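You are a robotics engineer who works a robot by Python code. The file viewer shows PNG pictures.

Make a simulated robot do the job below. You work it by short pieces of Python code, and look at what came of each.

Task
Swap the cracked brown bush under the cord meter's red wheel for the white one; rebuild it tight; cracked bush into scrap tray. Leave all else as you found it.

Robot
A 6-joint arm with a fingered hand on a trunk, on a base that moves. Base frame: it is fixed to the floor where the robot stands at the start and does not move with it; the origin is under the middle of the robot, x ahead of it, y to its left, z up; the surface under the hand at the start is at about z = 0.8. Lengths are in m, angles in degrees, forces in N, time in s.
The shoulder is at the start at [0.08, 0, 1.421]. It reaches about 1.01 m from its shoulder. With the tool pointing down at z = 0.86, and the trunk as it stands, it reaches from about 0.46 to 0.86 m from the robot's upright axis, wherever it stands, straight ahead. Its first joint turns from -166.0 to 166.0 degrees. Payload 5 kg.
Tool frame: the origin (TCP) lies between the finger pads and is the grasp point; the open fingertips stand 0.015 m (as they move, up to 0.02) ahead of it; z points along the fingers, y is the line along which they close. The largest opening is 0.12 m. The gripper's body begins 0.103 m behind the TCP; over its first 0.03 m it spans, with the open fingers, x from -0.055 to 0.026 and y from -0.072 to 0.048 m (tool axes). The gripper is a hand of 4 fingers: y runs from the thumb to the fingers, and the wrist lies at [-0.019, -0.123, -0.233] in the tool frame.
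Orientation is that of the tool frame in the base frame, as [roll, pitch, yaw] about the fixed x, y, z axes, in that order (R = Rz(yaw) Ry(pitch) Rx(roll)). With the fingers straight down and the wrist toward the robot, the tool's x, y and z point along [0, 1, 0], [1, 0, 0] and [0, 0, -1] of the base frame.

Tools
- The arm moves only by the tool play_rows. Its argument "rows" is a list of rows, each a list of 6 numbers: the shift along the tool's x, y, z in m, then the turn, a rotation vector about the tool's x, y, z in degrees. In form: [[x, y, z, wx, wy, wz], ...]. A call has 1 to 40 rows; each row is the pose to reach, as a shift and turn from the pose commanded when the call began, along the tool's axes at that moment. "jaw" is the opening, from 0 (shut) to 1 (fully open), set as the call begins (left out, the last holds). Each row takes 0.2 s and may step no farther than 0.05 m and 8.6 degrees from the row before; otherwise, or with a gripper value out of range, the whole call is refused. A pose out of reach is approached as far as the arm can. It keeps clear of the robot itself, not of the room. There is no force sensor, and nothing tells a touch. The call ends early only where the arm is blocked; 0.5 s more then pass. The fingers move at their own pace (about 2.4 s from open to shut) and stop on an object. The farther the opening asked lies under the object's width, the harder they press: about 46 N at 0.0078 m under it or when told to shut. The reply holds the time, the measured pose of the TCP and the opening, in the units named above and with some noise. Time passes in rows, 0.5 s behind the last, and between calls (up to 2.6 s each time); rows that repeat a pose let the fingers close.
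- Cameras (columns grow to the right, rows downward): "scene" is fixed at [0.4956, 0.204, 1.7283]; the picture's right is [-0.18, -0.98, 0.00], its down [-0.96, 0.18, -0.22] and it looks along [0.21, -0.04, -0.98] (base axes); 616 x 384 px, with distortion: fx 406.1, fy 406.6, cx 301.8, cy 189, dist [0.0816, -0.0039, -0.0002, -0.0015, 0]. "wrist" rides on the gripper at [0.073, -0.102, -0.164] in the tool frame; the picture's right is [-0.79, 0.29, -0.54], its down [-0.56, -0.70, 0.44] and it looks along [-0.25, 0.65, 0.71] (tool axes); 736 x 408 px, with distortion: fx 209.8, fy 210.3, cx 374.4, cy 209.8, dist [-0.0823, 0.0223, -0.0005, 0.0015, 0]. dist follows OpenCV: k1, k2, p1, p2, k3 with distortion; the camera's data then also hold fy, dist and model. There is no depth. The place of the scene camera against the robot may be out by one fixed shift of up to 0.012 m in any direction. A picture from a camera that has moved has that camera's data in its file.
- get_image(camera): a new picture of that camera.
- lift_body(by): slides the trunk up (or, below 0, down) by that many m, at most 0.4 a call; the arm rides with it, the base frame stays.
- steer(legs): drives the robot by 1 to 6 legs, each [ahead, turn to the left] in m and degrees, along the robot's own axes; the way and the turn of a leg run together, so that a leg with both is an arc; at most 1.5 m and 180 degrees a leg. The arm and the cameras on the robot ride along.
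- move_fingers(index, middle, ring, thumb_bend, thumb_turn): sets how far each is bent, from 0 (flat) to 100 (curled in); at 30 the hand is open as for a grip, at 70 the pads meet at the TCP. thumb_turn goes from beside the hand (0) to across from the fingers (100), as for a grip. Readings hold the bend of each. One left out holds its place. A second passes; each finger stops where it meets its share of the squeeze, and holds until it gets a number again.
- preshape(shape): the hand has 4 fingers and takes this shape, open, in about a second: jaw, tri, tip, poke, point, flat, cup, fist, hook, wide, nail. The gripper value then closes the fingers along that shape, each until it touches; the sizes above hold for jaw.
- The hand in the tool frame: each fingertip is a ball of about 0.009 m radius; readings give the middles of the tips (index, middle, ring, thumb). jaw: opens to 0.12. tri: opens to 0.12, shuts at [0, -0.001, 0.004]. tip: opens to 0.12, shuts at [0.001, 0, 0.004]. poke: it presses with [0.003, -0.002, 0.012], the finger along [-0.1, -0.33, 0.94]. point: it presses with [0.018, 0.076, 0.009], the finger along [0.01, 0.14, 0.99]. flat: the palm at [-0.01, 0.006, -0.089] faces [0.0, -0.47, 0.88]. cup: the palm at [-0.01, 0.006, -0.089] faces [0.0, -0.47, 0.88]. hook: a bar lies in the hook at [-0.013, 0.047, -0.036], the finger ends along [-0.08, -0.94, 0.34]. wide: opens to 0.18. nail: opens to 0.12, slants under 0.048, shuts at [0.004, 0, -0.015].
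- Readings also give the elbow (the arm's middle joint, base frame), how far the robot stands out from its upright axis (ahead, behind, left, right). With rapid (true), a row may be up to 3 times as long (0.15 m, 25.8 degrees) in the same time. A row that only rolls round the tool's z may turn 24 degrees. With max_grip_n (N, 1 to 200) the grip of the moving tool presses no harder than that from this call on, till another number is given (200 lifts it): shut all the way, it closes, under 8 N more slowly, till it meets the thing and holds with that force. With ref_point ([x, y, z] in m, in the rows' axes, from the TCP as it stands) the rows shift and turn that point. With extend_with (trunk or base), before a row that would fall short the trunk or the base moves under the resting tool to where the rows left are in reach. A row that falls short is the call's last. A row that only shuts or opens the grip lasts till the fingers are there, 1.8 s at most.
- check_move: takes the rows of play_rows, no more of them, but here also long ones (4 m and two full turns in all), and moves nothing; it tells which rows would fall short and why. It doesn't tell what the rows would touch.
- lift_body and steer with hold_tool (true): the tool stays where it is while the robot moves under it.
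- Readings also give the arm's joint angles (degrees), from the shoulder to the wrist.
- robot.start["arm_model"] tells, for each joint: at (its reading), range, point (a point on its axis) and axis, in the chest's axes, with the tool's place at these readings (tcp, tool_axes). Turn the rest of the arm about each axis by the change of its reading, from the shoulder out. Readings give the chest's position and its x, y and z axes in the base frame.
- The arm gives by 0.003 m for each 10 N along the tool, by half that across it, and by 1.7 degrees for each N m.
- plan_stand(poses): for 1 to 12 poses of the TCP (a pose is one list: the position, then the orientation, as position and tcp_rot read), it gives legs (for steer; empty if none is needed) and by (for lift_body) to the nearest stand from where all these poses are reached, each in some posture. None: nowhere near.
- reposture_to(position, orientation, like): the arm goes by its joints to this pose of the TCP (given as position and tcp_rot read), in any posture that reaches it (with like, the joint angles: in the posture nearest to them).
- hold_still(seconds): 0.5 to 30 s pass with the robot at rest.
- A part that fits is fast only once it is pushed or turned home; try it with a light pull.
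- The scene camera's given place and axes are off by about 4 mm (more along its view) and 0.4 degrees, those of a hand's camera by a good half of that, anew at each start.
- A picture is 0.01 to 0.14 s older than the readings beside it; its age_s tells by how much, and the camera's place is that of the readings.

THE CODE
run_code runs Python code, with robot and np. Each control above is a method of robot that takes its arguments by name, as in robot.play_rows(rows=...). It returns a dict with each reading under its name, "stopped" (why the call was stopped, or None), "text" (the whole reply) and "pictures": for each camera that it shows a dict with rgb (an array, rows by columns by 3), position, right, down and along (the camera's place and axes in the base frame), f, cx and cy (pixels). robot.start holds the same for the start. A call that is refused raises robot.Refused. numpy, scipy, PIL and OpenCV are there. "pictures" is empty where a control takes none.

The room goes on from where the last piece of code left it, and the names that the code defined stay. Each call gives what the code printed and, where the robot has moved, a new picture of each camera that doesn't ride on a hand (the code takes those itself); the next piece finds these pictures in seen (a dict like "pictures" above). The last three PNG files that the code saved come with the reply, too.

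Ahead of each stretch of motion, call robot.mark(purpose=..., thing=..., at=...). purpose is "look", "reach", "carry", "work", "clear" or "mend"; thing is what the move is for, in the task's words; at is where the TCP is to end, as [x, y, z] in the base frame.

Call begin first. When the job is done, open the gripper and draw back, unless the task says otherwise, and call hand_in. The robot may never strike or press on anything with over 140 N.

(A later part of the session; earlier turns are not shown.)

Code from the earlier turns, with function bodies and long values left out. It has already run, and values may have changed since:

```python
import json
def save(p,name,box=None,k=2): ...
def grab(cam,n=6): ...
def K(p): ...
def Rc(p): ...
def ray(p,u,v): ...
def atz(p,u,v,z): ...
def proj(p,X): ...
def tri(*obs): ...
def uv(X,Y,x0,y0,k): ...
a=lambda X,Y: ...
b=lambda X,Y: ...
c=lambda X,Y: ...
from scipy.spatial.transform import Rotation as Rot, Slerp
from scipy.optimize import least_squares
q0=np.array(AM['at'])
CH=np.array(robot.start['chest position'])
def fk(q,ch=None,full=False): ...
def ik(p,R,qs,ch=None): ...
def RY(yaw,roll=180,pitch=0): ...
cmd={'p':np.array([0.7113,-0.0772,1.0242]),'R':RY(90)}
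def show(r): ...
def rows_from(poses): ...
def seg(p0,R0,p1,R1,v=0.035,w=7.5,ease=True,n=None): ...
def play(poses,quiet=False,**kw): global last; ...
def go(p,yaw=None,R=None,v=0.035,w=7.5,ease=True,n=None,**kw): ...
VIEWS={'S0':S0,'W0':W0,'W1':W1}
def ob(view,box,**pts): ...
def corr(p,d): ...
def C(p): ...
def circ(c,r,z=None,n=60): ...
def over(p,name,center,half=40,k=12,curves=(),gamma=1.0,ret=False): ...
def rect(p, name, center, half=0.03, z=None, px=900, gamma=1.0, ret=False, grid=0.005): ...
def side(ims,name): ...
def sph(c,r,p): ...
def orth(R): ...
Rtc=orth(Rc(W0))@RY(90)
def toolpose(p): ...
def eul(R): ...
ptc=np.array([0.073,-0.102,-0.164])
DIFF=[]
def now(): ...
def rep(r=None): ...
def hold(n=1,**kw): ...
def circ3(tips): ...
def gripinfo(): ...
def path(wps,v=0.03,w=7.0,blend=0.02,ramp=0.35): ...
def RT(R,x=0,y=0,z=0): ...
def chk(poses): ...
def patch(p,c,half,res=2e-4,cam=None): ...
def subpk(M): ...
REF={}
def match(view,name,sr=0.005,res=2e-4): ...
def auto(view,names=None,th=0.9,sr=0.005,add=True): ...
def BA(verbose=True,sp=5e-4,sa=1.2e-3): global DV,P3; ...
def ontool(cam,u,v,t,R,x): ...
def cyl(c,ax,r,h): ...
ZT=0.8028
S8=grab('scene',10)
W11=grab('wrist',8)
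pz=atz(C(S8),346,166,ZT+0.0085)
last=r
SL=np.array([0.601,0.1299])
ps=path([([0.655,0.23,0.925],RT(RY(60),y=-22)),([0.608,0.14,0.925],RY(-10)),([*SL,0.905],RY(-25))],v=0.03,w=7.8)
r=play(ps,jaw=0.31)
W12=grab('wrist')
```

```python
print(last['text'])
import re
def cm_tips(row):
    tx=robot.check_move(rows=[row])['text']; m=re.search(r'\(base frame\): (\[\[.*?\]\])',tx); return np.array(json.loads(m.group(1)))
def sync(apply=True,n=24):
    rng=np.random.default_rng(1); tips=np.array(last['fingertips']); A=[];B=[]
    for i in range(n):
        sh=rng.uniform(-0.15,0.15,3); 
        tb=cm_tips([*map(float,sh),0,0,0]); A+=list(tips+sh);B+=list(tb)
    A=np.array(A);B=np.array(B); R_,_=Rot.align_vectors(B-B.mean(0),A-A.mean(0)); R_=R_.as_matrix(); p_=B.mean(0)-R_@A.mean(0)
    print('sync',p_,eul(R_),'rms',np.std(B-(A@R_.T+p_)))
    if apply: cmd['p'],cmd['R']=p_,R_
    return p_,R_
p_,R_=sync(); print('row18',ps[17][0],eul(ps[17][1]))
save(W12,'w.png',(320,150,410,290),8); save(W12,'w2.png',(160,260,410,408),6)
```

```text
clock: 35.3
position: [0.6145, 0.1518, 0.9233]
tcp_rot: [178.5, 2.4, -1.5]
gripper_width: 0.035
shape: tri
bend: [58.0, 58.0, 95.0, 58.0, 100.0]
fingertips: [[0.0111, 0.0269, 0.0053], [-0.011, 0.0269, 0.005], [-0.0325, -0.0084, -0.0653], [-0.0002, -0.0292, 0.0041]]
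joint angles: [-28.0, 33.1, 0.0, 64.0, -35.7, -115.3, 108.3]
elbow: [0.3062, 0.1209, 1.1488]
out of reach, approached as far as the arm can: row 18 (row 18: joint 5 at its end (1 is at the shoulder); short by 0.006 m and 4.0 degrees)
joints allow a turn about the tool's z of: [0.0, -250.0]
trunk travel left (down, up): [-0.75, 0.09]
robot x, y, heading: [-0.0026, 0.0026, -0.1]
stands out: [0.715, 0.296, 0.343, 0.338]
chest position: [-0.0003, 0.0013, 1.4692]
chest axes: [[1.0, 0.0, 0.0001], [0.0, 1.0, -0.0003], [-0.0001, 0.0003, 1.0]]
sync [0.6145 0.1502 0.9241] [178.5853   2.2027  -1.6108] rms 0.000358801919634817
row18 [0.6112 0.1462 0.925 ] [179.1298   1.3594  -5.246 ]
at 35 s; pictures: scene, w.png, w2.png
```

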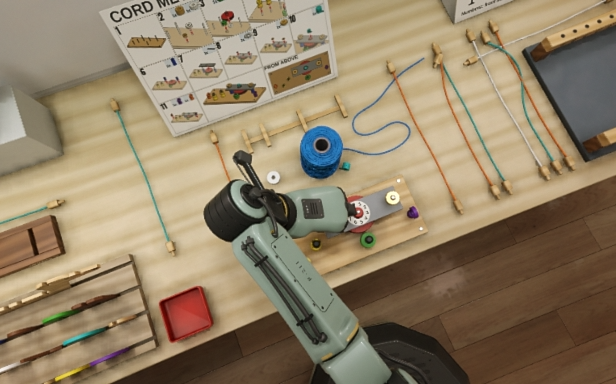

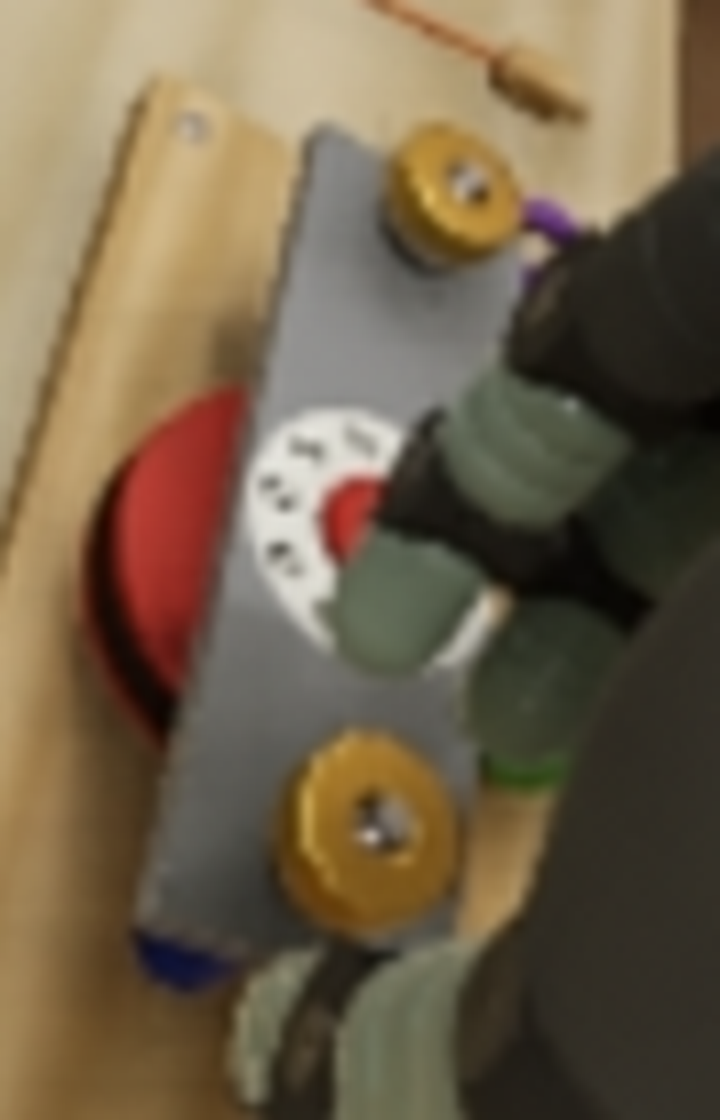

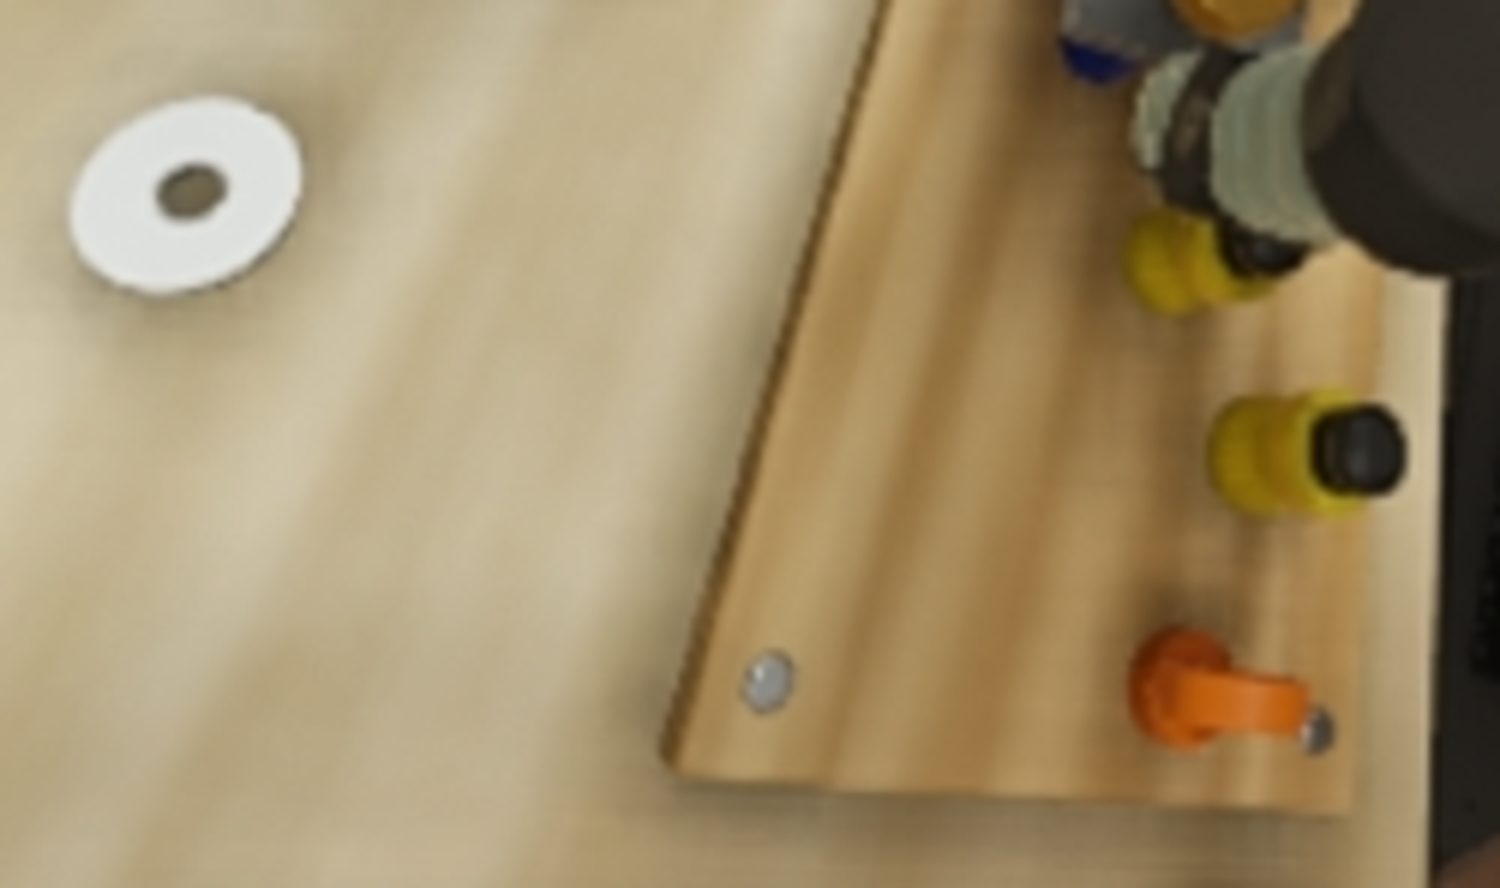

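```python
ob('W12',(320,150,8),sTR=(192,124),studR=(473,176),studL=(392,815),pTR=(318,124))
ob('W12',(160,260,6),sTL=(768,681),sBL=(1317,730),white=(192,190),y2=(1368,450))
auto('W12',['d9','d0','y2','white','spool'],th=0.8,sr=0.008)
BA()
def ok(poses):
    tx=robot.check_move(rows=rows_from(poses))['text']; g=tx.startswith('every row is in reach')
    if not g: print('NOT OK',tx[:300])
    return g
for y in (-25,-15,-10,-5,0,5):
    print(y,ok(seg(cmd['p'],cmd['R'],np.array([*SL,0.90]),RY(y+8))+[(np.array([*SL,0.878]),RY(y))]))
```

```text
W12 white:-3.3,-3.7(0.96) spool:-2.9,-2.8(0.93)
cal {'S': array([-0.0002, -0.0013,  0.0123,  0.0064,  0.0058, -0.0015]), 'W': array([ 0.0002,  0.003 ,  0.0002, -0.0008,  0.0014, -0.0005])} sdW [0.8 0.7 0.9 1.5 1.4 1.5] mount shift in tool mm [-1.9 -2.   1.3]
gcap [0.5512 0.0557 0.8596] [0.5 0.4 1.1]
pBL [0.5693 0.1399 0.8614] [0.5 0.4 1.1]
pBR [ 0.6032 -0.0295  0.8616] [0.5 0.5 1.1]
pTL [0.6216 0.15   0.8615] [0.5 0.4 1.1]
pTR [ 0.6545 -0.0182  0.8613] [0.6 0.6 1.1]
ptr [0.6106 0.0676 0.8788] [0.5 0.4 1.1]
sBL [0.495  0.2406 0.8142] [0.5 0.5 1.1]
sBR [ 0.5556 -0.0684  0.8142] [0.6 0.6 1.1]
sTL [0.6104 0.2638 0.8144] [0.5 0.5 1. ]
sTR [ 0.671  -0.0458  0.8143] [0.6 0.6 1.1]
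shaft [0.611  0.0672 0.8705] [0.6 0.4 1.3]
spool [0.7534 0.1198 0.9177] [0.5 0.5 1.1]
studL [0.5983 0.1291 0.8815] [0.4 0.4 1.1]
studR [ 0.6253 -0.008   0.8814] [0.5 0.5 1.1]
white [0.7331 0.2327 0.8096] [0.5 0.5 1.1]
y1 [0.5629 0.1664 0.8572] [0.5 0.4 1.1]
y2 [0.5286 0.1971 0.8572] [0.5 0.5 1.1]
S0 [-0. -0.  0.  0.  0. -0.]; W0 [ 0.1  0.3  0.1 -0.1  0.2  2.1]; W1 [ 0.2 -0.2  0.2 -0.2 -0.1 -0.4]; W12 [ 0.1 -0.2 -0.6 -0.6 -0.1 -0.7]; W2 [ 0.3  0.6 -0.6  0.6  0.8  0.3]; W4 [-0.4 -0.1  0.4 -0.1 -0.5 -0.6]; W5 [-0.2  0.1  0.   0.3  0.2 -0.3]; W7 [-0.2 -0.3  0.4 -0.1 -0.4  0. ]; {('W12', 'studL'): array([0. , 0.7]), ('W12', 'pTR'): array([ 0.2, -0.8]), ('W7', 'gcap'): array([-0.8, -0.2])}
NOT OK would fall short: row 1, 2, 3 (row 1: joint 5 at its end (1 is at the shoulder); short by 0.005 m and 2.0 degrees; another posture of the arm reaches the last pose; with extend_with the robot looks for a place from which the rows are in reach)
fingertips at the last pose, as now bent (base frame): [
-25 False
-15 True
-10 True
-5 True
0 True
5 True
at 35 s; pictures: scene
```

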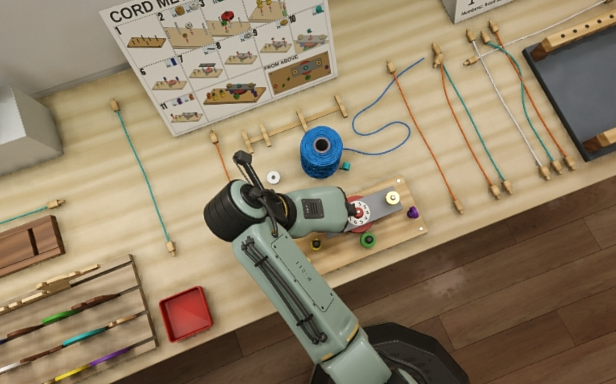

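```python
ZP=0.8615; ZT=0.801
SL=np.array([0.5983,0.1291]); SR=np.array([0.6253,-0.008]); SH=np.array([0.611,0.0673])
cmd['p']=cmd['p']+[0,0.001,-0.0005]
ps=path([([0.600,0.132,0.905],RY(-4)),([*SL,0.892],RY(-8)),([*SL,0.8768],RY(-10))],v=0.015,w=5,blend=0.008)
if ok(ps):
    r=play(ps); t,R=rep()
    W13=grab('wrist'); VIEWS['W13']=W13; auto('W13',th=0.85)
    print('stud in tool',R.T@(np.r_[SL,0.8753]-t))
    over(W13,'a.png',np.r_[SL,0.8753],45,10,[circ(SL,.015,0.8753),circ(SL,.015,0.867),circ(SL,.004,0.8815)],gamma=0.7)
```

```text
t 37.0 stop None pos [0.5972, 0.1275, 0.8789] rot [179.9, -0.1, -10.0] w 0.0351 bend [58.0, 58.0, 95.0, 58.0, 100.0] 
  tips [[0.0111, 0.0269, 0.0053], [-0.011, 0.0269, 0.005], [-0.0325, -0.0084, -0.0653], [-0.0002, -0.0292, 0.0041]] 
  q [-25.9, 30.2, 0.0, 62.0, -32.0, -112.6, 118.7] chest [-0.0005, 0.0011, 1.469] cmd [0.5983 0.1291 0.8768]
  camTCP [0.599  0.1283 0.8779] [179.85   0.17  -9.89] err mm [ 0.7 -0.8  1.1]
W13 white:-0.1,-0.4(0.95) spool:-0.4,0.6(0.92) d9:-0.8,1.4(0.91) d3:-0.2,1.1(0.90)
stud in tool [-0.0008 -0.0007  0.0026]
a.png box (326, 207, 10)
at 37 s; pictures: scene, a.png
```

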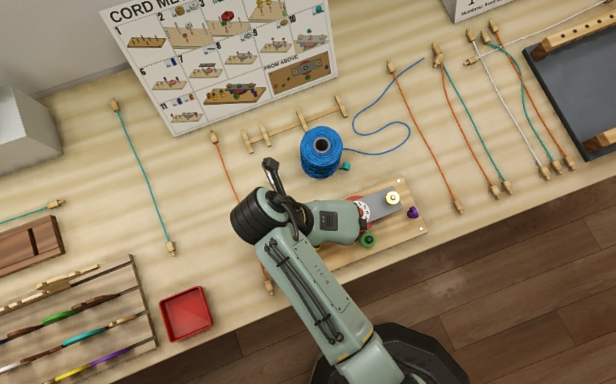

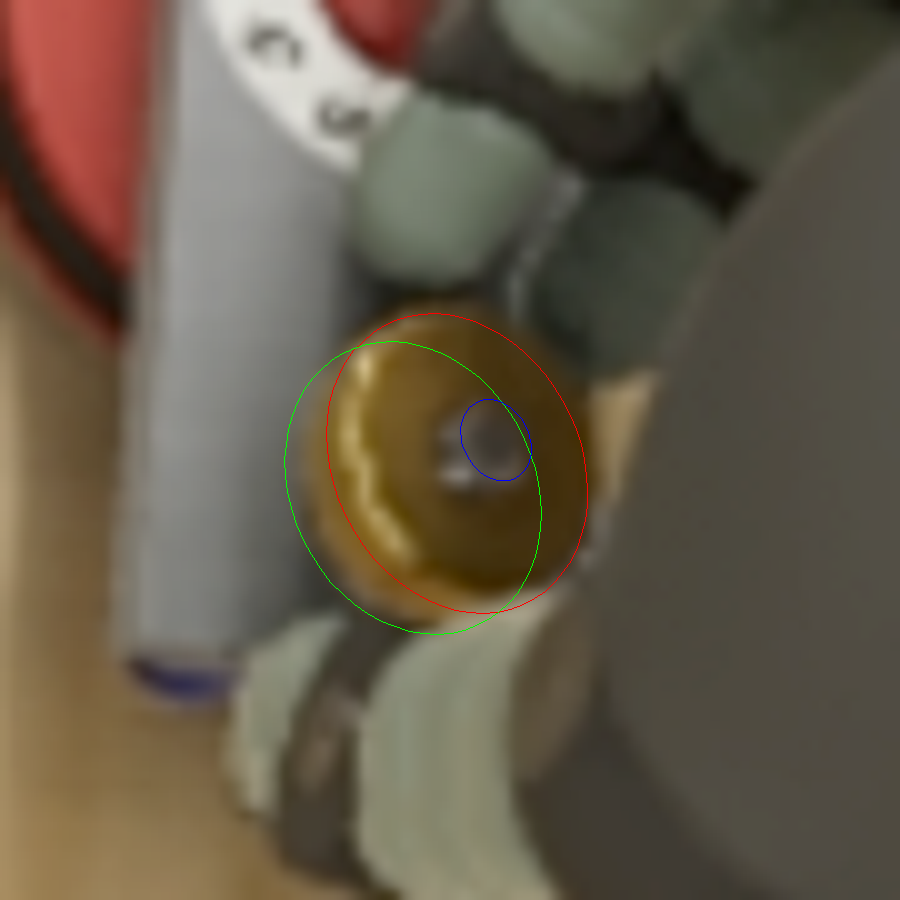

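```python
r=hold(1,jaw=0.0,max_grip_n=35); t,R,c_=gripinfo()
W14=grab('wrist',3); over(W14,'a.png',np.r_[SL,0.8753],45,10,[circ(SL,.015,0.877)],gamma=0.7)
for y in (205,215,225): print(y,ok([(cmd['p']+[0,0,0.001*i/12],RY(-10+(y+10)*i/12)) for i in range(1,13)]))
```

```text
t 38.7 stop None pos [0.5981, 0.1289, 0.8781] rot [179.9, -0.1, -10.0] w 0.0171 bend [65.0, 65.0, 99.0, 63.0, 100.0] 
  tips [[0.0113, 0.0164, 0.004], [-0.0129, 0.0169, 0.0033], [-0.0332, -0.0079, -0.0717], [0.0005, -0.0204, 0.0029]] 
  q [-25.9, 30.2, 0.0, 61.9, -32.0, -112.6, 118.8] chest [-0.0001, 0.0015, 1.4689] cmd [0.5983 0.1291 0.8768]
  camTCP [0.5983 0.1296 0.8771] [179.84   0.11  -9.9 ] err mm [-0.   0.5  0.3]
  centre tool [-0.0011  0.0001  0.0034] r 0.0115 base [0.5971 0.1297 0.8737]
a.png box (326, 205, 10)
NOT OK would fall short: row 11, 12 (row 11: joint 5 at its end (1 is at the shoulder); short by 0.002 m and 143.0 degrees; another posture of the arm reaches the last pose; with extend_with the robot looks for a place from which the rows are in reach)
fingertips at the last pose, as now bent (base frame):
205 False
NOT OK would fall short: row 10, 11, 12 (row 10: joint 5 at its end (1 is at the shoulder); short by 0.002 m and 154.0 degrees; another posture of the arm reaches the last pose; with extend_with the robot looks for a place from which the rows are in reach)
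fingertips at the last pose, as now bent (base fra
215 False
NOT OK would fall short: row 10, 11, 12 (row 10: joint 5 at its end (1 is at the shoulder); short by 0.002 m and 145.0 degrees; another posture of the arm reaches the last pose; with extend_with the robot looks for a place from which the rows are in reach)
fingertips at the last pose, as now bent (base fra
225 False
at 39 s; pictures: scene, a.png
```

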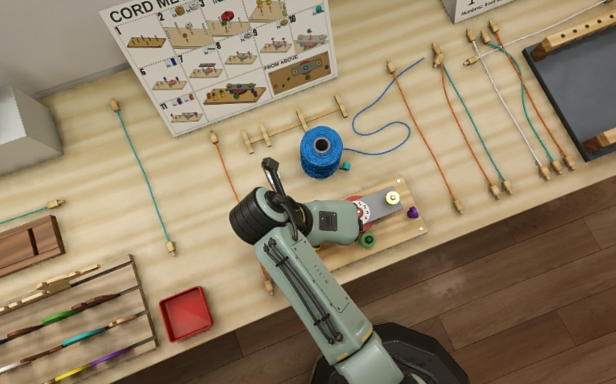

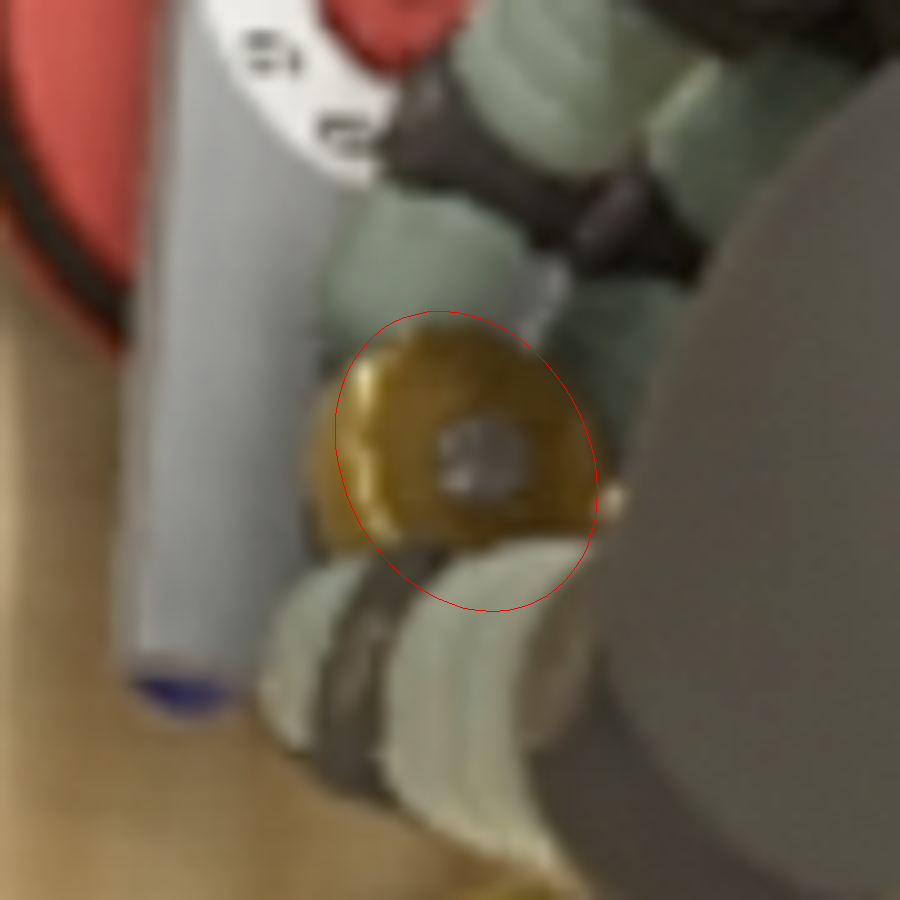

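```python
def rows_from(poses):
    rows=[];prev=np.zeros(3)
    for p,R in poses:
        rv=np.degrees(Rot.from_matrix(cmd['R'].T@R).as_rotvec()); a_=np.linalg.norm(rv)
        if a_>1e-6:
            alt=rv/a_*(a_-360)
            if np.linalg.norm(alt-prev)<np.linalg.norm(rv-prev): rv=alt
        prev=rv; rows.append(list(map(float,np.r_[cmd['R'].T@(p-cmd['p']),rv])))
    return rows
def stroke(y0,y1,dz=0.0,step=20,xy=None,slow_end=False):
    d=abs(y1-y0); sp=[0.3,0.6]; en=[0.6,0.3] if not slow_end else [0.7,0.5,0.35,0.25]
    n=max(0,int(np.ceil(d/step-sum(sp)-sum(en)))); s=np.cumsum(sp+[1]*n+en); s=s/s[-1]
    p0=cmd['p'].copy(); p1=p0+[0,0,dz]
    if xy is not None: p1[:2]=xy
    return [(p0+(p1-p0)*k,RY(y0+(y1-y0)*k)) for k in s]
for y in (205,215,225): print(y,ok(stroke(-10,y,0.001)))
ps=stroke(-10,215,0.001)
if ok(ps):
    robot.mark(purpose='work',thing='unscrew the left thumb nut',at=[*map(float,SL),0.878])
    r=play(ps); t,R,c_=gripinfo()
    W15=grab('wrist',4); over(W15,'a.png',np.r_[SL,0.8753],45,10,[circ(SL,.015,0.877),circ(SL,.004,0.8815)],gamma=0.7); save(W15,'w.png',None,2)
```

```text
205 True
215 True
225 True
t 42.3 stop None pos [0.5983, 0.1275, 0.8785] rot [-179.9, 0.0, -145.2] w 0.0162 bend [66.0, 66.0, 100.0, 62.0, 100.0] 
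  tips [[0.0143, 0.0148, 0.0039], [-0.0124, 0.0159, 0.0048], [-0.0338, -0.0049, -0.0786], [-0.0007, -0.0204, 0.003]] 
  q [-3.6, 35.3, 0.0, 53.1, 32.5, -106.8, -116.7] chest [-0.0003, 0.0012, 1.4689] cmd [0.5983 0.1291 0.8778]
  camTCP [0.5986 0.1305 0.8784] [-179.9     0.19 -145.22] err mm [0.3 1.4 0.6]
  centre tool [ 0.0003 -0.      0.0039] r 0.0114 base [0.5983 0.1303 0.8745]
a.png box (324, 206, 10)
at 42 s; pictures: scene, a.png, w.png
```

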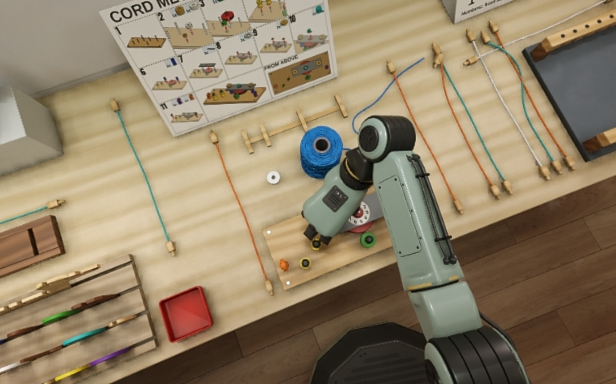

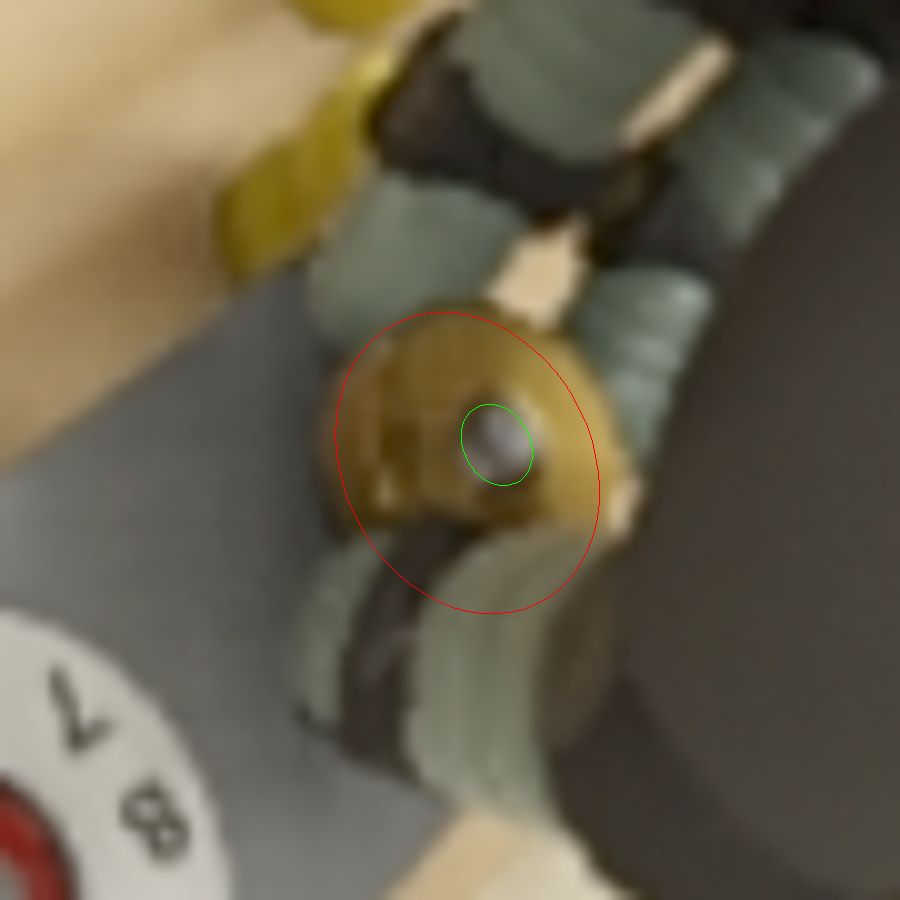

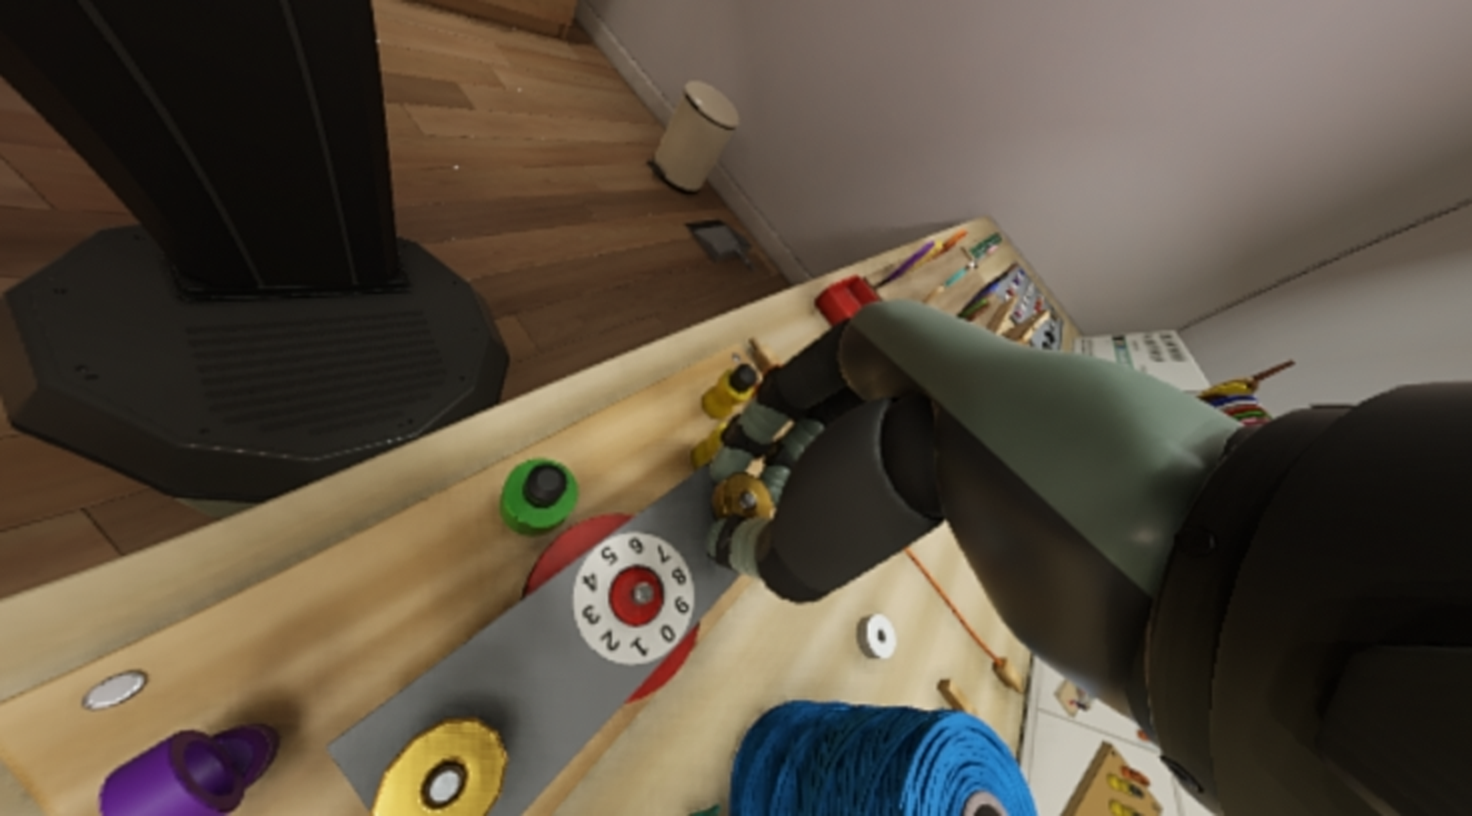

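```python
for n,(X,Y) in dict(d1=(826,478),d2=(842,553)).items():
    pass
VIEWS['W15']=W15; auto('W15',th=0.88)
save(W15,'w2.png',(150,220,390,408),6)
def withpose(p,t,R):
    q=dict(p); q['position']=t+R@ptc; q['right'],q['down'],q['along']=Rtc@R.T; return q
def loc(p,names=None,th=0.88,verbose=True,prior=None):
    """refine a wrist view's pose against the fitted board features"""
    t,R=toolpose(p)
    if prior is not None: t=(t+prior)/2
    q=withpose(p,t,R); VIEWS['_']=q; ms={}
    for n in names or REF:
        m=match('_',n,0.004)
        if m is not None and m[1]>th: ms[n]=m[0]
    del VIEWS['_']
    if not ms: print('loc: no features'); return q
    X=np.array([P3[n] for n in ms]);U=np.array(list(ms.values()))
    def mk(x): return withpose(p,t+x[:3],Rot.from_rotvec(x[3:]).as_matrix()@R)
    r=least_squares(lambda x:np.r_[(proj(C(mk(x)),X)-U).ravel()/0.25,x[:3]/7e-4,x[3:]/1.5e-3],np.zeros(6),x_scale=1e-3,loss='soft_l1',f_scale=1.5)
    q=mk(r.x)
    if verbose: print('loc',list(ms),'tcp',toolpose(q)[0],'-cmd mm',np.round((toolpose(q)[0]-cmd['p'])*1e3,1),'rms px',round(float(np.std(proj(C(q),X)-U)),2))
    return q
q15=loc(W15)
over(q15,'a.png',np.r_[SL,0.879],28,16,[circ(SL,.015,z) for z in (0.877,0.880,0.883)],gamma=0.6)
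```

```text
W15 white:-0.8,1.1(0.99) d6:0.2,3.0(0.94) d7:-0.1,2.8(0.92) d8:-0.2,2.7(0.89) d9:0.0,2.7(0.92) d5:-0.1,2.9(0.93) d4:-0.1,2.9(0.94) d3:0.2,2.6(0.92)
loc ['white', 'd6', 'd7', 'd8', 'd9', 'd5', 'd4', 'd3'] tcp [0.5991 0.1277 0.8786] -cmd mm [ 0.8 -1.4  0.8] rms px 0.17
a.png box (345, 221, 16)
at 42 s; pictures: w2.png, a.png
```

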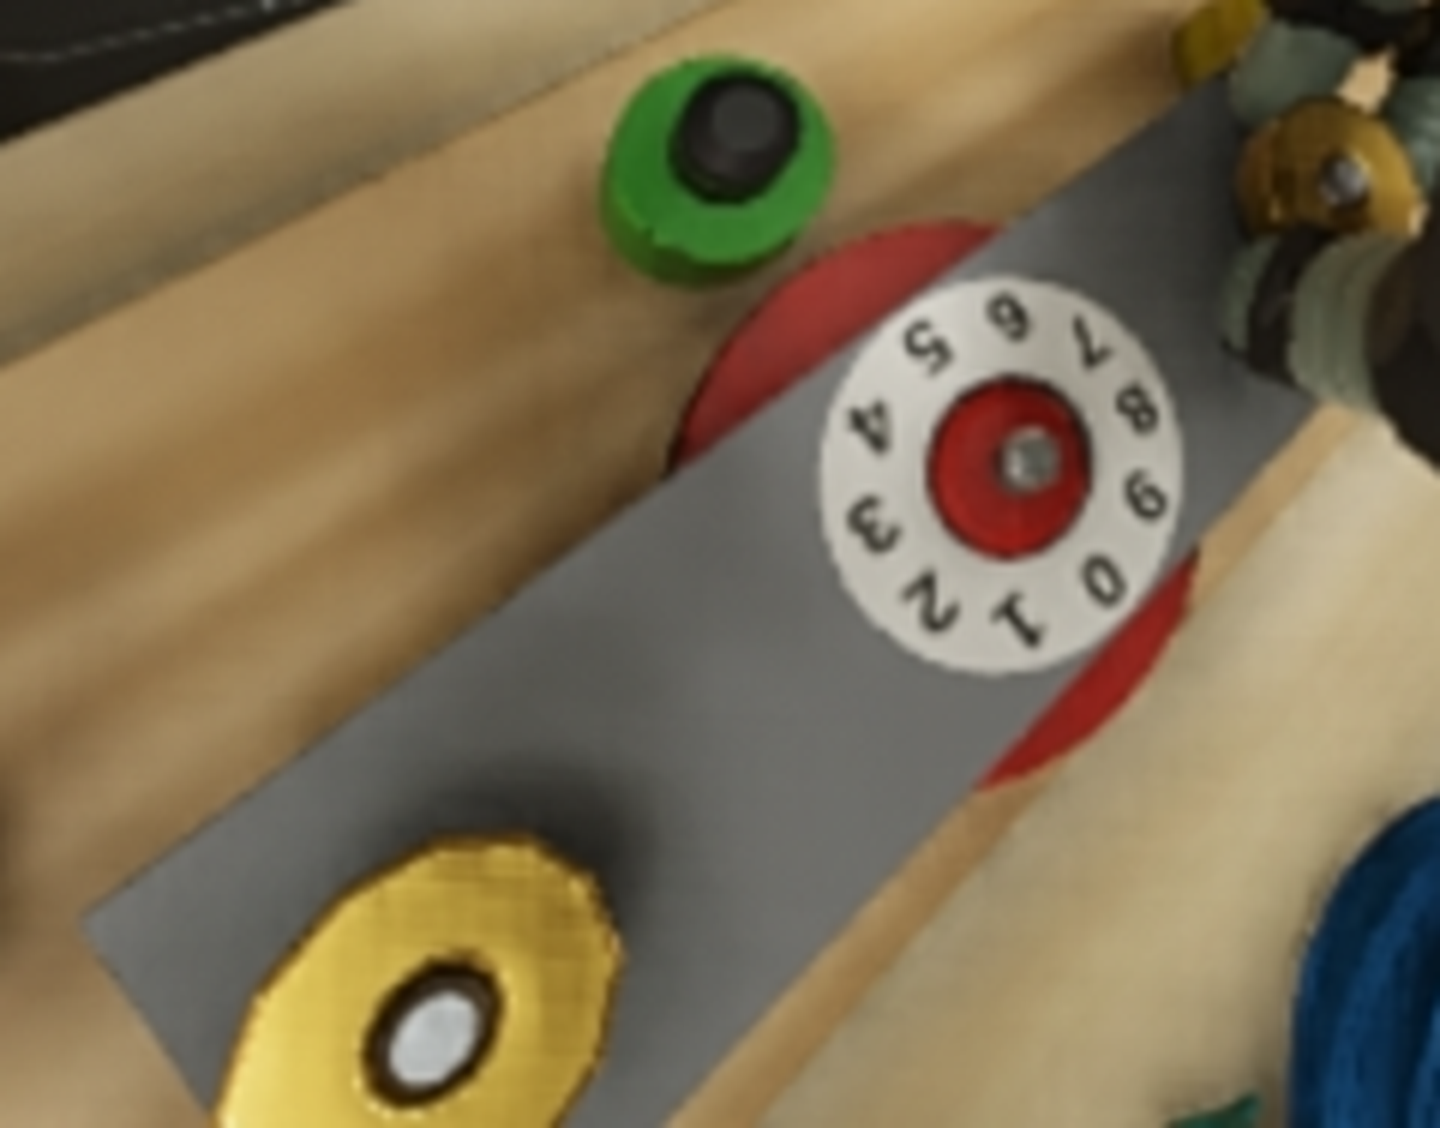

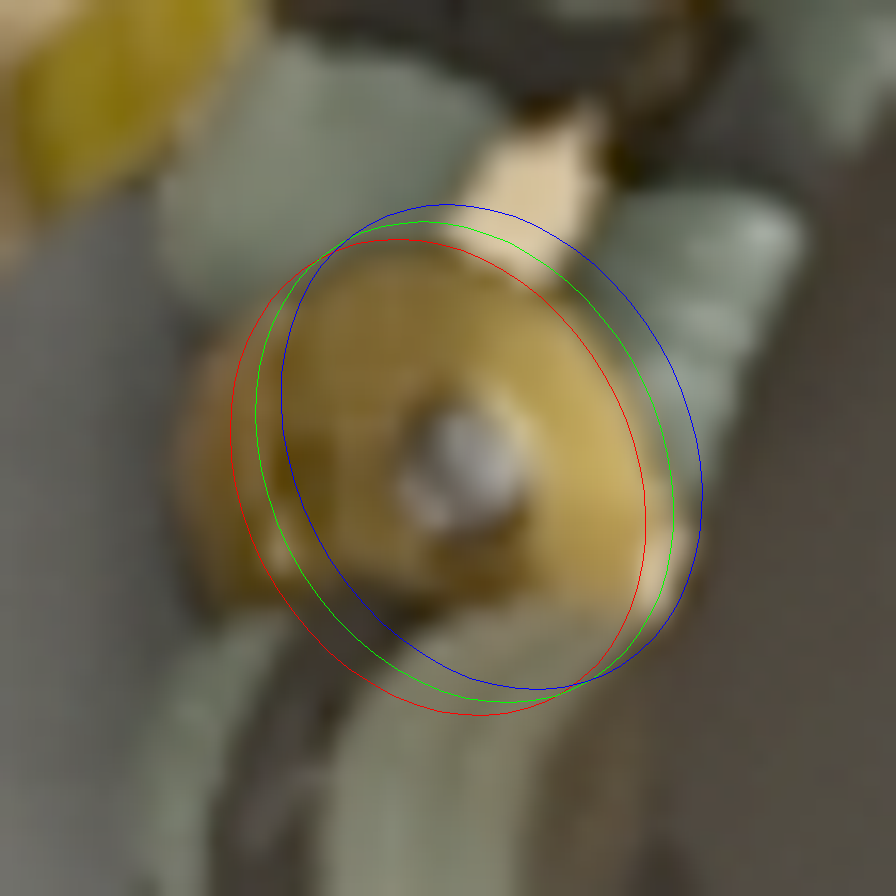

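```python
ob('W15',(150,220,6),studR=(434,1040),shaft=(1034,459),pBR=(80,922),gcap=(741,121))
ob('W15',(0,0,2),sBR=(115,690),y2=(744,374))
BA(sp=8e-4,sa=1.5e-3)
def wind(y,xy=None,dz=0,jaw=0.30,y0=None):
    y0=cur_yaw() if y0 is None else y0
    ps=[(cmd['p'].copy(),cmd['R'].copy())]*2+stroke(y0,y,dz,step=23,xy=xy)
    assert ok(ps); return play(ps,jaw=jaw,quiet=True)
def cur_yaw():
    y=eul(cmd['R'])[2]; return y+360 if y<-80 else y
```

```text
cal {'S': array([-0.002 ,  0.0001,  0.0117,  0.0052,  0.0044, -0.0017]), 'W': array([-0.0008,  0.0028, -0.0005, -0.0007, -0.0011,  0.0001])} sdW [0.8 0.8 1.1 1.5 1.4 1.7] mount shift in tool mm [-0.8 -2.6  1.3]
gcap [0.5508 0.0562 0.8592] [0.4 0.4 1.3]
pBL [0.569  0.1405 0.8615] [0.4 0.4 1.3]
pBR [ 0.602  -0.0282  0.8621] [0.5 0.5 1.4]
pTL [0.6212 0.1505 0.8618] [0.4 0.4 1.3]
pTR [ 0.6541 -0.0177  0.8615] [0.5 0.6 1.3]
ptr [0.6102 0.0682 0.8788] [0.4 0.4 1.4]
sBL [0.4948 0.2411 0.8141] [0.6 0.6 1.3]
sBR [ 0.5554 -0.0682  0.814 ] [0.6 0.7 1.3]
sTL [0.6102 0.2643 0.8142] [0.5 0.6 1.3]
sTR [ 0.6708 -0.0457  0.8142] [0.6 0.6 1.3]
shaft [0.6106 0.0678 0.8705] [0.4 0.4 1.4]
spool [0.7534 0.1204 0.9177] [0.5 0.5 1.3]
studL [0.598  0.1298 0.8815] [0.4 0.4 1.3]
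studR [ 0.6253 -0.008   0.8814] [0.5 0.5 1.3]
white [0.7331 0.233  0.8094] [0.5 0.6 1.3]
y1 [0.5626 0.167  0.8571] [0.5 0.4 1.4]
y2 [0.5282 0.1977 0.8571] [0.5 0.5 1.3]
S0 [-0.  0.  0.  0.  0. -0.]; W0 [ 0.3  0.2 -0.4 -0.3  0.4  2.2]; W1 [ 0.1 -0.3  0.2 -0.3  0.2 -0.3]; W12 [ 0.5  0.2 -0.6 -0.7 -0.3 -0.5]; W13 [ 0.6 -0.2 -0.4 -0.5  0.8  1.6]; W15 [-1.   0.7 -0.3  1.2 -1.6 -2.6]; W2 [ 0.3  0.7 -0.3  0.2  1.3  0. ]; W4 [-0.5 -0.1  0.6 -0.3 -0.6 -0.4]; W5 [-0.2 -0.   0.4 -0.   0.3 -0.2]; W7 [-0.4 -0.7  0.8  0.6 -0.6  0.3]; {('W0', 'pBR'): array([-1. ,  0.2]), ('W0', 'sTR'): array([0.6, 0.3]), ('W12', 'studL'): array([0.1, 1. ]), ('W12', 'pTR'): array([ 0.3, -0.7]), ('W12', 'sBL'): array([-0.1, -0.7]), ('W15', 'pBR'): array([0.1, 0.7]), ('W15', 'gcap'): array([ 1.1, -0.1]), ('W15', 'y2'): array([2.5, 0.3]), ('W7', 'gcap'): array([-0.6, -0.1]), ('W7', 'studR'): array([0.7, 0. ])}
at 42 s; pictures: none, as the robot has not moved
```

```python
SL=np.array([0.5981,0.1295]); SH=np.array([0.6107,0.0677])
r=wind(-10,xy=SL,dz=-0.0005); show(r)
Wa=grab('wrist',3)
r=hold(1,jaw=0.125,max_grip_n=22); gripinfo(); Wb=grab('wrist',3)
ps=stroke(-10,215,0.0015); ps+= [(ps[-1][0]+[0,0,0.002],ps[-1][1]),(ps[-1][0]+[0,0,0.004],ps[-1][1])]
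assert ok(ps); r=play(ps); gripinfo(); Wc=grab('wrist',4)
qa,qc=loc(Wa),loc(Wc)
side([over(q,'',np.r_[SL,0.879],28,14,[circ(SL,.015,z) for z in (0.877,0.880,0.883)],gamma=0.6,ret=True) for q in (qa,qc)],'a.png')
```

```text
t 47.4 stop None pos [0.5978, 0.1286, 0.8787] rot [179.7, -0.1, -9.9] w 0.0352 bend [58.0, 58.0, 95.0, 58.0, 100.0] 
  tips [[0.012, 0.0251, 0.0047], [-0.0109, 0.026, 0.0061], [-0.0326, -0.0077, -0.066], [0.0, -0.0284, 0.0039]] 
  q [-26.1, 30.1, 0.0, 62.2, -32.2, -112.7, 118.7] chest [-0.0003, 0.0014, 1.4689] cmd [0.5981 0.1295 0.8773]
t 48.8 stop None pos [0.5977, 0.1289, 0.8784] rot [179.7, -0.1, -10.1] w 0.0204 bend [64.0, 65.0, 99.0, 63.0, 100.0] 
  tips [[0.0109, 0.0181, 0.0037], [-0.0111, 0.0174, 0.0039], [-0.0338, -0.0085, -0.0718], [0.0009, -0.0202, 0.0028]] 
  q [-26.0, 30.2, 0.0, 61.9, -32.0, -112.7, 119.0] chest [-0.0005, 0.0014, 1.4689] cmd [0.5981 0.1295 0.8773]
  camTCP [0.5975 0.1309 0.8767] [179.93  -0.   -10.03] err mm [-0.6  1.4 -0.6]
  centre tool [0.0005 0.0004 0.0035] r 0.0116 base [0.5979 0.1304 0.8733]
t 52.7 stop None pos [0.5991, 0.128, 0.8812] rot [179.9, 0.1, -145.0] w 0.0192 bend [64.0, 65.0, 100.0, 63.0, 100.0] 
  tips [[0.0115, 0.0182, 0.004], [-0.0111, 0.0174, 0.0039], [-0.033, -0.005, -0.0775], [0.0009, -0.0202, 0.0028]] 
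  q [-3.6, 35.2, 0.0, 53.7, 32.8, -107.3, -116.7] chest [0.0006, -0.0003, 1.469] cmd [0.5981 0.1295 0.8828]
  camTCP [0.5989 0.1291 0.8787] [ 179.84    0.16 -144.89] err mm [ 0.8 -0.4 -4.1]
  centre tool [0.0008 0.0005 0.0036] r 0.0117 base [0.5979 0.129  0.8751]
loc ['white', 'spool', 'd9'] tcp [0.5978 0.1293 0.8783] -cmd mm [-0.3 -0.2 -4.5] rms px 0.24
loc ['white', 'd6', 'd7', 'd8', 'd9', 'd5', 'd4', 'd3'] tcp [0.599  0.1308 0.8795] -cmd mm [ 0.9  1.3 -3.3] rms px 0.15
 box (345, 222, 14)
 box (343, 222, 14)
at 53 s; pictures: scene, a.png
```

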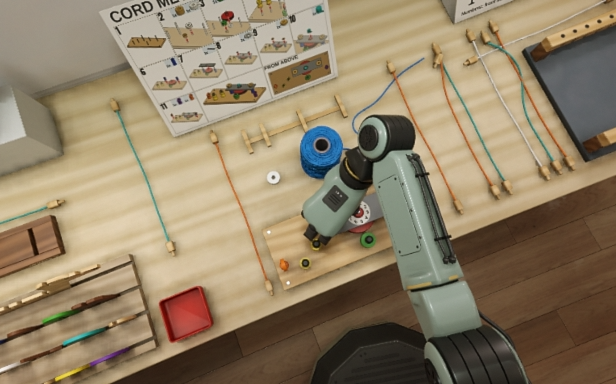

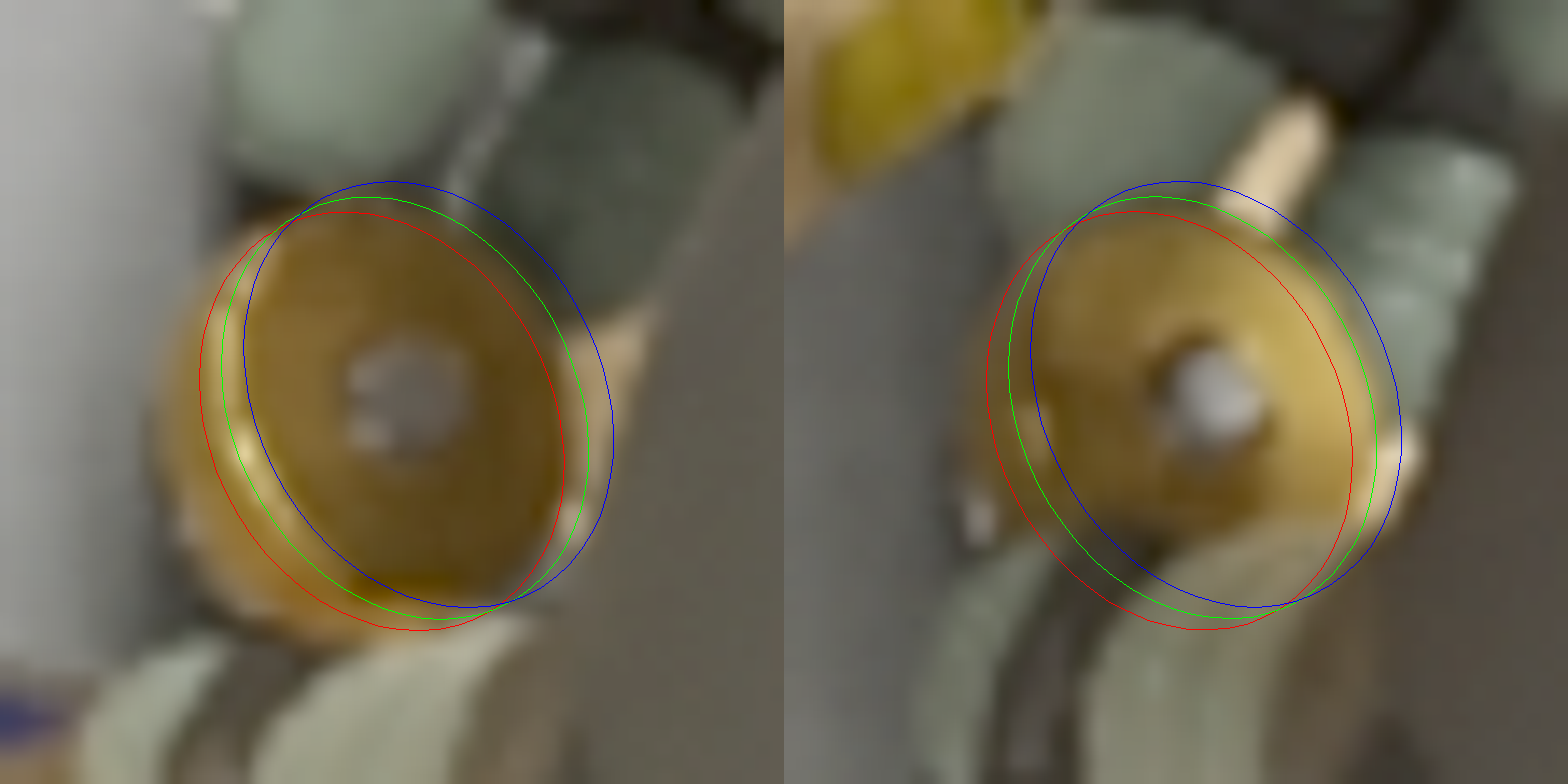

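```python
def nutview(q,S_,z): return over(q,'',np.r_[S_,z],28,12,[circ(S_,.015,z+d) for d in (-0.003,0,0.003)]+[circ(S_,.004,0.8815)],gamma=0.6,ret=True)
def unscrew(S_,z,y0=-10,y1=215,rise=0.0055,F=20):
    r=wind(y0,xy=S_,dz=z-cmd['p'][2])
    r=hold(1,jaw=0.125,max_grip_n=F,quiet=True)
    ps=stroke(y0,y1,rise); assert ok(ps); r=play(ps); gripinfo()
    Wc=grab('wrist',4); q=loc(Wc); return q
q=unscrew(SL,0.8785)
nutview(q,SL,0.882).save('a.png')
```

```text
t 63.0 stop None pos [0.5982, 0.1279, 0.8812] rot [179.9, 0.1, -145.0] w 0.0199 bend [65.0, 64.0, 100.0, 63.0, 100.0] 
  tips [[0.012, 0.017, 0.0039], [-0.0118, 0.0171, 0.0046], [-0.0329, -0.0049, -0.078], [-0.0004, -0.0206, 0.0033]] 
  q [-3.6, 35.3, 0.0, 53.7, 32.6, -107.4, -116.8] chest [0.0012, 0.0001, 1.4691] cmd [0.5981 0.1295 0.884 ]
  camTCP [0.5996 0.129  0.881 ] [ 179.96    0.21 -144.88] err mm [ 1.5 -0.5 -3. ]
  centre tool [0.     0.0001 0.0039] r 0.0117 base [0.5995 0.1291 0.877 ]
loc ['white', 'd6', 'd7', 'd8', 'd9', 'd5', 'd4', 'd3'] tcp [0.599  0.1298 0.8808] -cmd mm [ 0.9  0.3 -3.2] rms px 0.16
 box (345, 221, 12)
at 63 s; pictures: scene, a.png
```

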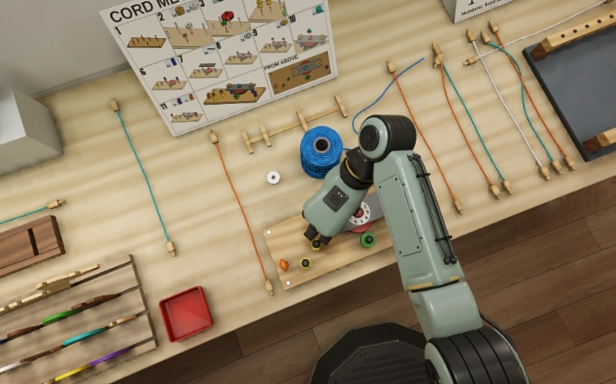

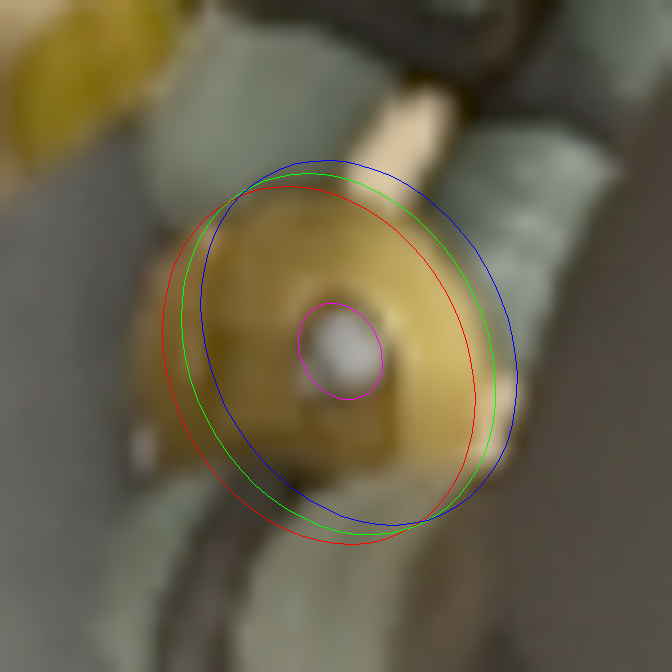

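```python
NS=3; ims=[]
for k in range(3):
    z=0.8798+0.00125*k
    q=unscrew(SL,z); NS+=1
    lag=toolpose(q)[0][2]-cmd['p'][2]; ims.append(nutview(q,SL,z+0.0025)); print('stroke',NS,'lag',lag)
    if lag>-0.0016: break
side(ims,'a.png')
```

```text
t 73.0 stop None pos [0.5993, 0.1261, 0.8827] rot [179.9, 0.2, -145.2] w 0.0206 bend [64.0, 64.0, 100.0, 63.0, 100.0] 
  tips [[0.011, 0.0181, 0.0046], [-0.0112, 0.019, 0.0039], [-0.0332, -0.0051, -0.0766], [0.0001, -0.0203, 0.004]] 
  q [-3.5, 35.1, 0.0, 54.2, 32.7, -107.6, -116.5] chest [0.0011, 0.0006, 1.469] cmd [0.5981 0.1295 0.8853]
  camTCP [0.5991 0.1291 0.8824] [ 179.93    0.3  -145.01] err mm [ 1.  -0.4 -2.9]
  centre tool [-0.0008  0.0007  0.0042] r 0.012 base [0.5994 0.1302 0.8783]
loc ['white', 'd6', 'd7', 'd8', 'd9', 'd5', 'd4', 'd3'] tcp [0.5991 0.1296 0.8816] -cmd mm [ 1.   0.1 -3.7] rms px 0.17
 box (344, 221, 12)
stroke 4 lag -0.0036506183637892153
t 83.1 stop None pos [0.5982, 0.1275, 0.8834] rot [179.8, 0.2, -145.1] w 0.0203 bend [65.0, 65.0, 100.0, 62.0, 100.0] 
  tips [[0.0101, 0.0172, 0.0041], [-0.0123, 0.0168, 0.0046], [-0.0332, -0.0049, -0.0777], [0.0004, -0.0195, 0.0031]] 
  q [-3.5, 34.9, 0.0, 54.7, 33.0, -107.8, -116.2] chest [0.0016, -0.0005, 1.4689] cmd [0.5981 0.1295 0.8865]
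  camTCP [0.5986 0.1293 0.8836] [ 179.81    0.34 -145.07] err mm [ 0.5 -0.2 -3. ]
  centre tool [-0.0008  0.0005  0.0039] r 0.011 base [0.5991 0.1302 0.8796]
loc ['white', 'd6', 'd7', 'd8', 'd9', 'd5', 'd4', 'd3'] tcp [0.5986 0.1302 0.8834] -cmd mm [ 0.5  0.7 -3.2] rms px 0.15
 box (344, 222, 12)
stroke 5 lag -0.0031660827297138594
t 93.1 stop None pos [0.5998, 0.1284, 0.8852] rot [179.7, 0.0, -144.9] w 0.0197 bend [64.0, 64.0, 100.0, 63.0, 100.0] 
  tips [[0.0123, 0.0184, 0.0042], [-0.012, 0.018, 0.0035], [-0.0333, -0.0051, -0.0769], [0.0005, -0.02, 0.004]] 
  q [-3.6, 35.1, 0.0, 54.6, 32.8, -108.1, -116.3] chest [0.0009, -0.0006, 1.4703] cmd [0.5981 0.1295 0.8878]
  camTCP [0.601  0.1291 0.8844] [ 179.9     0.31 -144.85] err mm [ 2.9 -0.4 -3.4]
  centre tool [0.0004 0.001  0.0039] r 0.012 base [0.6001 0.1297 0.8805]
loc ['white', 'd6', 'd7', 'd8', 'd9', 'd5', 'd4', 'd3'] tcp [0.5989 0.13   0.8842] -cmd mm [ 0.8  0.5 -3.6] rms px 0.15
 box (344, 221, 12)
stroke 6 lag -0.0036125265309987498
at 93 s; pictures: scene
```

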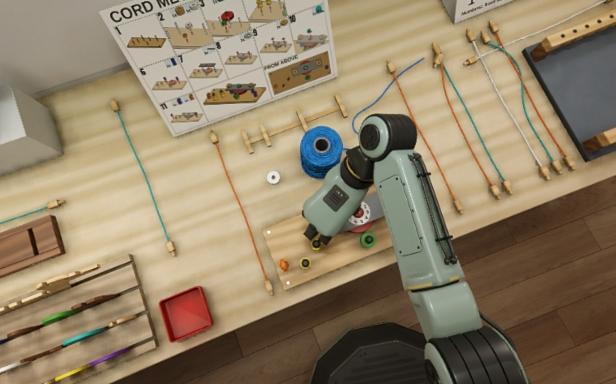

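```python
side(ims,'n3.png')
```

```text
at 93 s; pictures: none, as the robot has not moved
```

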